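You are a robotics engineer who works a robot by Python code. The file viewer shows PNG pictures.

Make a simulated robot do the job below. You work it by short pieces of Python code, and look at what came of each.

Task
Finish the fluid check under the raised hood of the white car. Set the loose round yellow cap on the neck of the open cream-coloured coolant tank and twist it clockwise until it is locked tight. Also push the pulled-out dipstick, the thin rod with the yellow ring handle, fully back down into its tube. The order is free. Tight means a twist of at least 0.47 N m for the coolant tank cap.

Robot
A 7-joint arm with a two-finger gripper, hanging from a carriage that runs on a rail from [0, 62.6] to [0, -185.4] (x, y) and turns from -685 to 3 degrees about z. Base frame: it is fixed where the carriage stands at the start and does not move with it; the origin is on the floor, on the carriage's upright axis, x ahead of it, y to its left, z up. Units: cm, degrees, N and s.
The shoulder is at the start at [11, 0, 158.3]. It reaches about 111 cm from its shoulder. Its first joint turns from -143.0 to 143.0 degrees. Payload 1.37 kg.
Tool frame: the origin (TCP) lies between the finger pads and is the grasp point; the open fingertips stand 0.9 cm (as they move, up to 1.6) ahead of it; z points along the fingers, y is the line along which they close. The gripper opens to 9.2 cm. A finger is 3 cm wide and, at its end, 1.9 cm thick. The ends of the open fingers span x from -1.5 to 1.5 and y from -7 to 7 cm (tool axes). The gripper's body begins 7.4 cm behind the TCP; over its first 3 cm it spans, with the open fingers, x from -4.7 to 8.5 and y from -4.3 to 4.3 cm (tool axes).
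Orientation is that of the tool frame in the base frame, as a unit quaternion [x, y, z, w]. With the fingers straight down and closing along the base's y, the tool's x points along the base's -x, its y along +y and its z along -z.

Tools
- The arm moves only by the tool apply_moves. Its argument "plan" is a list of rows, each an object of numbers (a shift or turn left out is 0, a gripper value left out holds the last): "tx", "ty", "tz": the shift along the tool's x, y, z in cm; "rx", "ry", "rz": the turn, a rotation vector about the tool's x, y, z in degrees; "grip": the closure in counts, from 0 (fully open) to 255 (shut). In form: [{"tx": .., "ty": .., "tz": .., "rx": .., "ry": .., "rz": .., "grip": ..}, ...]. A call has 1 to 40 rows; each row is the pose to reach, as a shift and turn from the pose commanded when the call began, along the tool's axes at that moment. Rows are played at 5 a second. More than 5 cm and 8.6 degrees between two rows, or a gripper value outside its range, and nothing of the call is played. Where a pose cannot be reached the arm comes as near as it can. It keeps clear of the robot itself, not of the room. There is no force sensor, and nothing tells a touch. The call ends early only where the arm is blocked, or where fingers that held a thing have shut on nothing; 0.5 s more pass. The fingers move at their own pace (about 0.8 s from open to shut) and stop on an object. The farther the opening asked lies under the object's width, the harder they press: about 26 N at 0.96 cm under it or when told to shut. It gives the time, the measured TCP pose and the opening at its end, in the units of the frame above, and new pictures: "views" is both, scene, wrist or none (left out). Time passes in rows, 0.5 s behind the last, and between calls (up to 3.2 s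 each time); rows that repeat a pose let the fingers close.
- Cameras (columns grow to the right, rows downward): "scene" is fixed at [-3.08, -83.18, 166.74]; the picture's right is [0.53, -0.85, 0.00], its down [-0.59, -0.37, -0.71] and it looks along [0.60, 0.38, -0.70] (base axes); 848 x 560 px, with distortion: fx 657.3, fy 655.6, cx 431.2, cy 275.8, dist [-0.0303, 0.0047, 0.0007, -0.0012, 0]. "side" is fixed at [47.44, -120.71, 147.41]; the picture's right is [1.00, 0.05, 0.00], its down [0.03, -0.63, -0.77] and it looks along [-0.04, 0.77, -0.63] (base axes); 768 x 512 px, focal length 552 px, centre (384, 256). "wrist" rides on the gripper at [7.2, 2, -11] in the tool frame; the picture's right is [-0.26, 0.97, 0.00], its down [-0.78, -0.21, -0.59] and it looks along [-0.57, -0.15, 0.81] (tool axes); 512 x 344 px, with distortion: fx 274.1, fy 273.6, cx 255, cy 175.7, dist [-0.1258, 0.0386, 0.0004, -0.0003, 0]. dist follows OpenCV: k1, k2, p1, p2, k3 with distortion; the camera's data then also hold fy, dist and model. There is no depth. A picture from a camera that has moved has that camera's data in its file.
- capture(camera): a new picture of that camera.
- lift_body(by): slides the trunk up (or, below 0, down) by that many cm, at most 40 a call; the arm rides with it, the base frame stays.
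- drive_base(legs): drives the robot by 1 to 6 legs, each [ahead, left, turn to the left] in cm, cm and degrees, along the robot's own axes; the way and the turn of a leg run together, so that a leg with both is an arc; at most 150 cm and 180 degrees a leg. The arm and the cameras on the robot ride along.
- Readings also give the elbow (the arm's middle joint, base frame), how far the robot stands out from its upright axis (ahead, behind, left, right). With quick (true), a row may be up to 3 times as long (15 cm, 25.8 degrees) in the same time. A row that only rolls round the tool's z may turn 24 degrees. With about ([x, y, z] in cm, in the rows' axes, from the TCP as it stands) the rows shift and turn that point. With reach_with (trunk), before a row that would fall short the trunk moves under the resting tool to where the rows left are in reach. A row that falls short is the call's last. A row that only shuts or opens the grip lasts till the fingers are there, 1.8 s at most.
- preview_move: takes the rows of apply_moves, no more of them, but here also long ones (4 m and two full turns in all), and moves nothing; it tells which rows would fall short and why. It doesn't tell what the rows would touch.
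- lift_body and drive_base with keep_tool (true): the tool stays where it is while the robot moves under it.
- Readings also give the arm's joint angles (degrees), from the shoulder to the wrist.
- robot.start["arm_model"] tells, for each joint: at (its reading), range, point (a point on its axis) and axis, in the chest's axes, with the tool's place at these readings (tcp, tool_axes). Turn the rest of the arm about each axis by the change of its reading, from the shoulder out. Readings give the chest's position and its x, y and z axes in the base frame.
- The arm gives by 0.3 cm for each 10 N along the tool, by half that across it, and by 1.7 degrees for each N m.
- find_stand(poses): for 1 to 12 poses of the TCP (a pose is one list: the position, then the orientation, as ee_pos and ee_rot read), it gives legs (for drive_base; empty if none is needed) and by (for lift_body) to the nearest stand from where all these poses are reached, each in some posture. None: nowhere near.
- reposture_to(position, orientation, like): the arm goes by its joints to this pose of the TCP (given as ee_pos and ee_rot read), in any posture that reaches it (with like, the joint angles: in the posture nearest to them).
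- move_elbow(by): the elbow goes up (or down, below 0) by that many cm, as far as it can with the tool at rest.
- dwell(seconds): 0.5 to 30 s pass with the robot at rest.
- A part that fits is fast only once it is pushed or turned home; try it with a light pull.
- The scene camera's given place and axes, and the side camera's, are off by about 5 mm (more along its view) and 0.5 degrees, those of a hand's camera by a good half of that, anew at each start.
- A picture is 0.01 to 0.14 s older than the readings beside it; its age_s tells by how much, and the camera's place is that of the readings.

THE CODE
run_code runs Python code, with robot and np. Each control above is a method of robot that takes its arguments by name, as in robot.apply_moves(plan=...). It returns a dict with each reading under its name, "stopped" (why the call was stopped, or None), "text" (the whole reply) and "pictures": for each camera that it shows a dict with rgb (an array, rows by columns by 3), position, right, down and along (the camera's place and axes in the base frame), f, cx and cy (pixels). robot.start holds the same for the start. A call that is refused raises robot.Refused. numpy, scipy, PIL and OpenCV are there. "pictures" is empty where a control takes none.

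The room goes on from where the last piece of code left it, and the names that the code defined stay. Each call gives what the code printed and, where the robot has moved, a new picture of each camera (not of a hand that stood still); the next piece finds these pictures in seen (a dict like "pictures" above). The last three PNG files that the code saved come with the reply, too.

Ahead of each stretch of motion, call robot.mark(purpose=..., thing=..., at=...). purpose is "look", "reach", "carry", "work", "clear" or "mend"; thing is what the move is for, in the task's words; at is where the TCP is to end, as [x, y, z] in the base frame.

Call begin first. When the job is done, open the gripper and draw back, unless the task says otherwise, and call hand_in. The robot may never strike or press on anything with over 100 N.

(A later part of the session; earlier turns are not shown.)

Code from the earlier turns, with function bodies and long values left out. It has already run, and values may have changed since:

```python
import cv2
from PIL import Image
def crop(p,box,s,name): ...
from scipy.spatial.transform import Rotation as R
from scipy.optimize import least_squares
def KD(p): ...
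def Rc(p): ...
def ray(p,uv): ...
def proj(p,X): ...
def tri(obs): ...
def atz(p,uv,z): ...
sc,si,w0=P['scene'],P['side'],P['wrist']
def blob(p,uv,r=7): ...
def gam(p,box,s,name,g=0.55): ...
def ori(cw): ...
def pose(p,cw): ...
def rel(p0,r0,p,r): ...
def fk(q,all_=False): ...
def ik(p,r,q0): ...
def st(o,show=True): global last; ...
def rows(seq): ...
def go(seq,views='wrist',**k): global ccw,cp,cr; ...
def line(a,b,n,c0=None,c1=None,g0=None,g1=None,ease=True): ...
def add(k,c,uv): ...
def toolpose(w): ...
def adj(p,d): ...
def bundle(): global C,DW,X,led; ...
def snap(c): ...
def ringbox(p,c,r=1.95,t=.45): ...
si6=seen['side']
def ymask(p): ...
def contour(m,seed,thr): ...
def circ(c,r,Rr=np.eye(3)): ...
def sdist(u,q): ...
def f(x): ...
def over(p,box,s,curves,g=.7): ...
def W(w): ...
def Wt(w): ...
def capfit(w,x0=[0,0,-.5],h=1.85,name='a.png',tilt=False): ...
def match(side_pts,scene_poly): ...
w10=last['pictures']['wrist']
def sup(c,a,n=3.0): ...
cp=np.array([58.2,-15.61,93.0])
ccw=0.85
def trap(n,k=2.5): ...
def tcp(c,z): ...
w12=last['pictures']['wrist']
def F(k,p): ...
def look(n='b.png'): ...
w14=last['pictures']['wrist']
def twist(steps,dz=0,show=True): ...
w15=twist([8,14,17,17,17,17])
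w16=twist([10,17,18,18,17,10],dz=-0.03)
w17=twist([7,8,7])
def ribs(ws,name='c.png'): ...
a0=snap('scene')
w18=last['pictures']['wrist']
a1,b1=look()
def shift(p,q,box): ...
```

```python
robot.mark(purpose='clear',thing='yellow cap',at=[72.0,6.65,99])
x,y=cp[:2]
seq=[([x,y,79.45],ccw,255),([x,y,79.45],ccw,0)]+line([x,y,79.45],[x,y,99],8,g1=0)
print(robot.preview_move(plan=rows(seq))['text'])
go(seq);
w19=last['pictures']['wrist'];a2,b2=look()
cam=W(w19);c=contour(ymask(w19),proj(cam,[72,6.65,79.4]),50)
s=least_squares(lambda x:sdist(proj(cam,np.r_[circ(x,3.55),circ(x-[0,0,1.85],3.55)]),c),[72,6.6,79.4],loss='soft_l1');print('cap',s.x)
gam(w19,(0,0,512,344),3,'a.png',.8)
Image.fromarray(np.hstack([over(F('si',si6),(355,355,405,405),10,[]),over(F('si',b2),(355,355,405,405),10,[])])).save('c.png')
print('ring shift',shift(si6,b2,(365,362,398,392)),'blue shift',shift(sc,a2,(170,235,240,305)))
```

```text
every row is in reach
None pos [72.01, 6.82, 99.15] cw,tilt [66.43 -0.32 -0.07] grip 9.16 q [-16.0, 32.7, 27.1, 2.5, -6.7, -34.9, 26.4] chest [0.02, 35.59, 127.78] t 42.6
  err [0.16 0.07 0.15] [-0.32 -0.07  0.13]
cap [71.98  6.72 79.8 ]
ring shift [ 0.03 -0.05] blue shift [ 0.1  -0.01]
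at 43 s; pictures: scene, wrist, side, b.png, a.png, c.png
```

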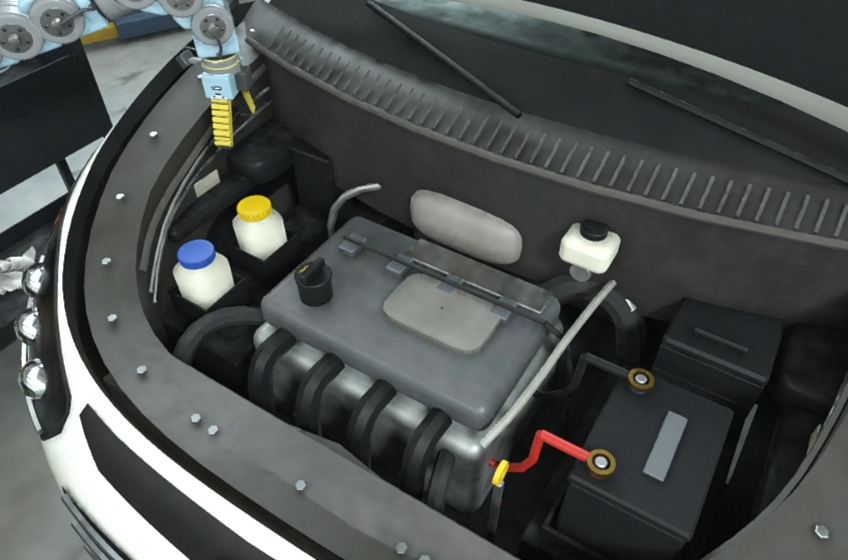

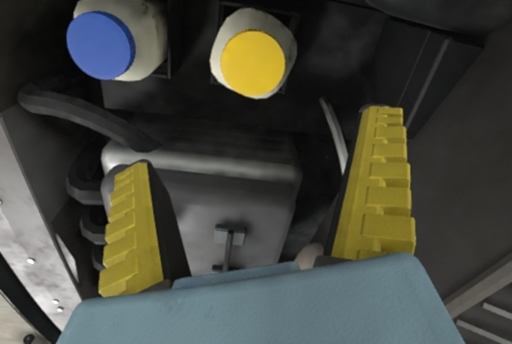

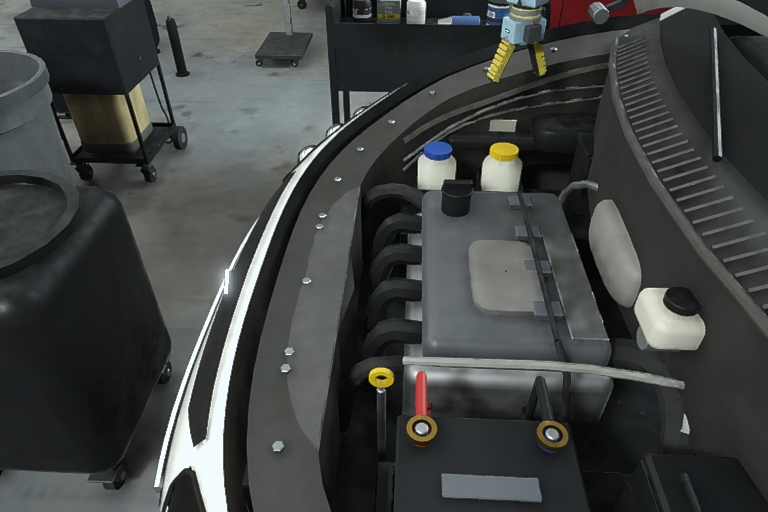

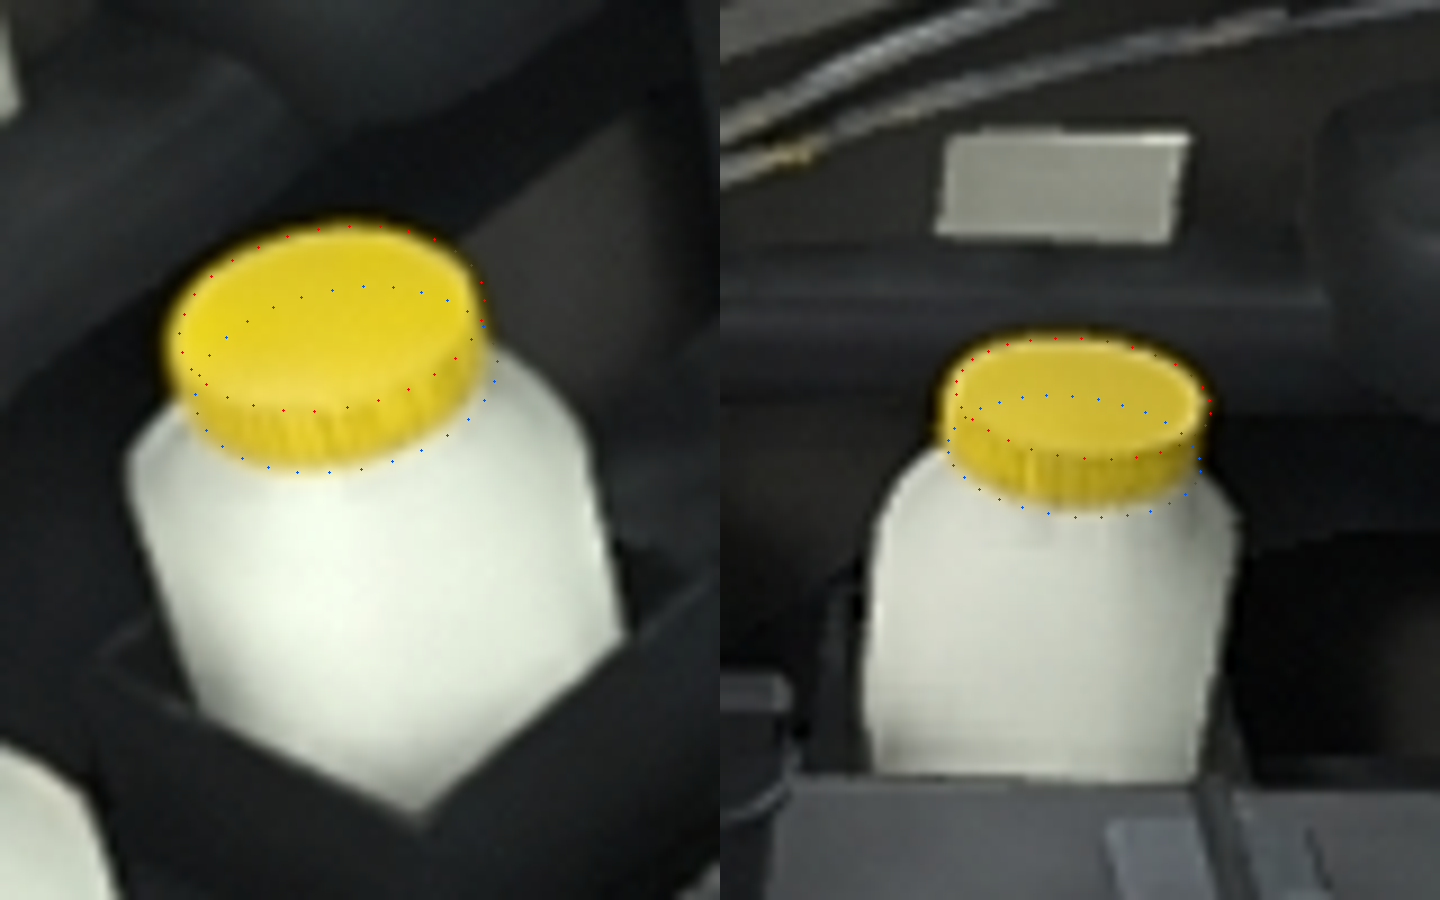

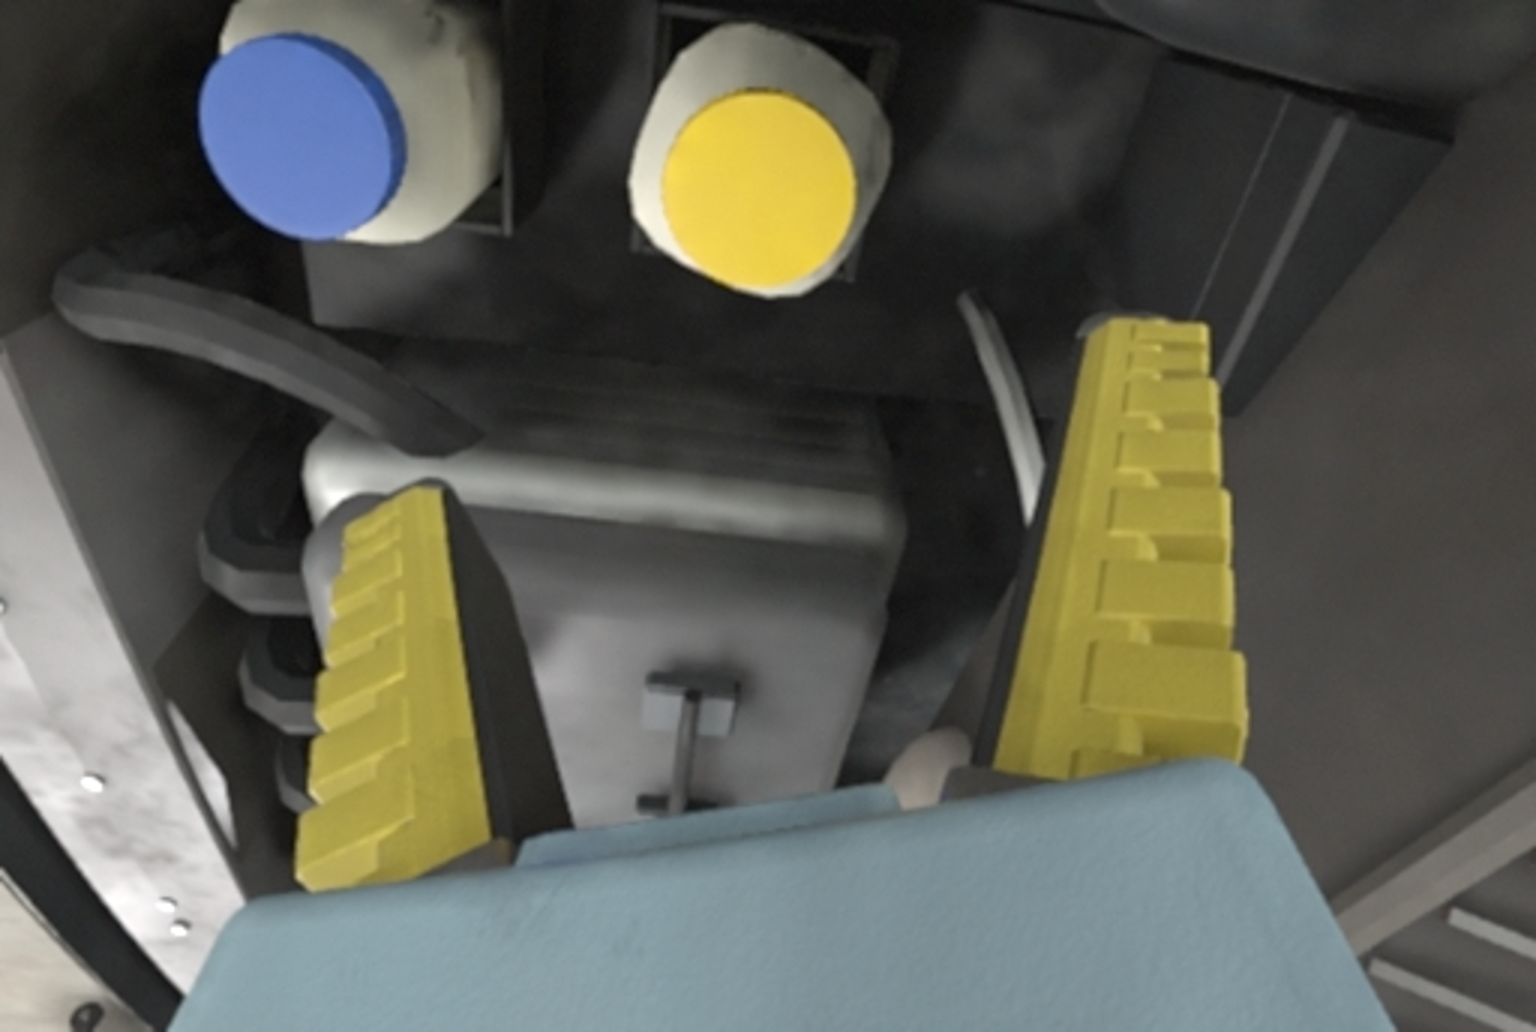

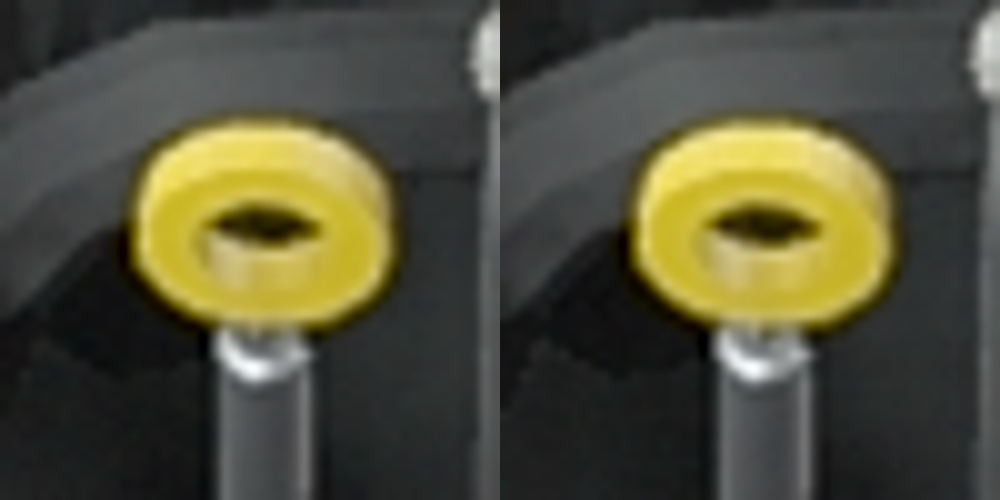

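```python
def topview(cam,z,c=(72,6.65),half=8,n=640):
    g=np.linspace(-half,half,n);Xx,Yy=np.meshgrid(g,-g)
    u=proj(cam,np.c_[c[0]+Xx.ravel(),c[1]+Yy.ravel(),0*Xx.ravel()+z]).reshape(n,n,2).astype(np.float32)-.5
    return cv2.remap((255*(cam['rgb']/255.)**.6).astype(np.uint8),u[...,0],u[...,1],cv2.INTER_CUBIC)
Image.fromarray(np.hstack([topview(W(w12),74.5),topview(W(w19),74.5)])).save('a.png')
for nm,w,seed in(('after',w19,(252,20)),('before',w12,(255,40))):
    cam=W(w);c=contour(w['rgb'].astype(float).mean(2)*(ymask(w)<40 if nm=='before' else 1),seed,48)
    if nm=='before': c=c[(c[:,1]<80)&((c[:,1]<60)|(abs(c[:,0]-257)>42))&(c[:,0]>192)]
    def mod(x):
        Rz=R.from_euler('z',-x[2],degrees=True);b=Rz.apply(sup(np.zeros(3),x[3],x[4]))
        return np.r_[b+[x[0],x[1],74.5],b+[x[0],x[1],70]]
    x0=np.array([72,6.65,20 if nm=='after' else 0,4.9,3])
    s=least_squares(lambda x:np.r_[sdist(proj(cam,mod(x)),c),(x-x0)*[3,3,0,1,1]],x0,loss='soft_l1');print(nm,s.x,np.sqrt((s.fun**2).mean()))
```

```text
after [72.01  6.41 16.81  5.09  2.78] 0.34022462233972073
before [71.93  6.63  3.13  4.98  2.92] 0.4562750815078598
at 43 s; pictures: a.png
```

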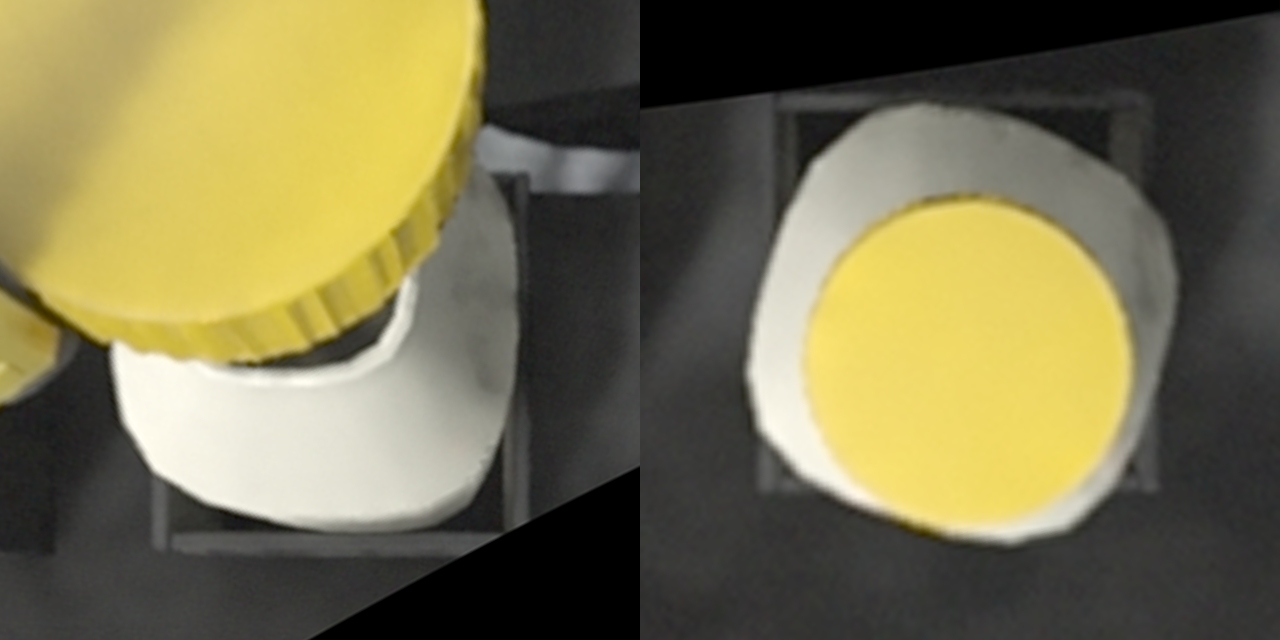

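Request:
hand_in()

```text
Handed in.
```

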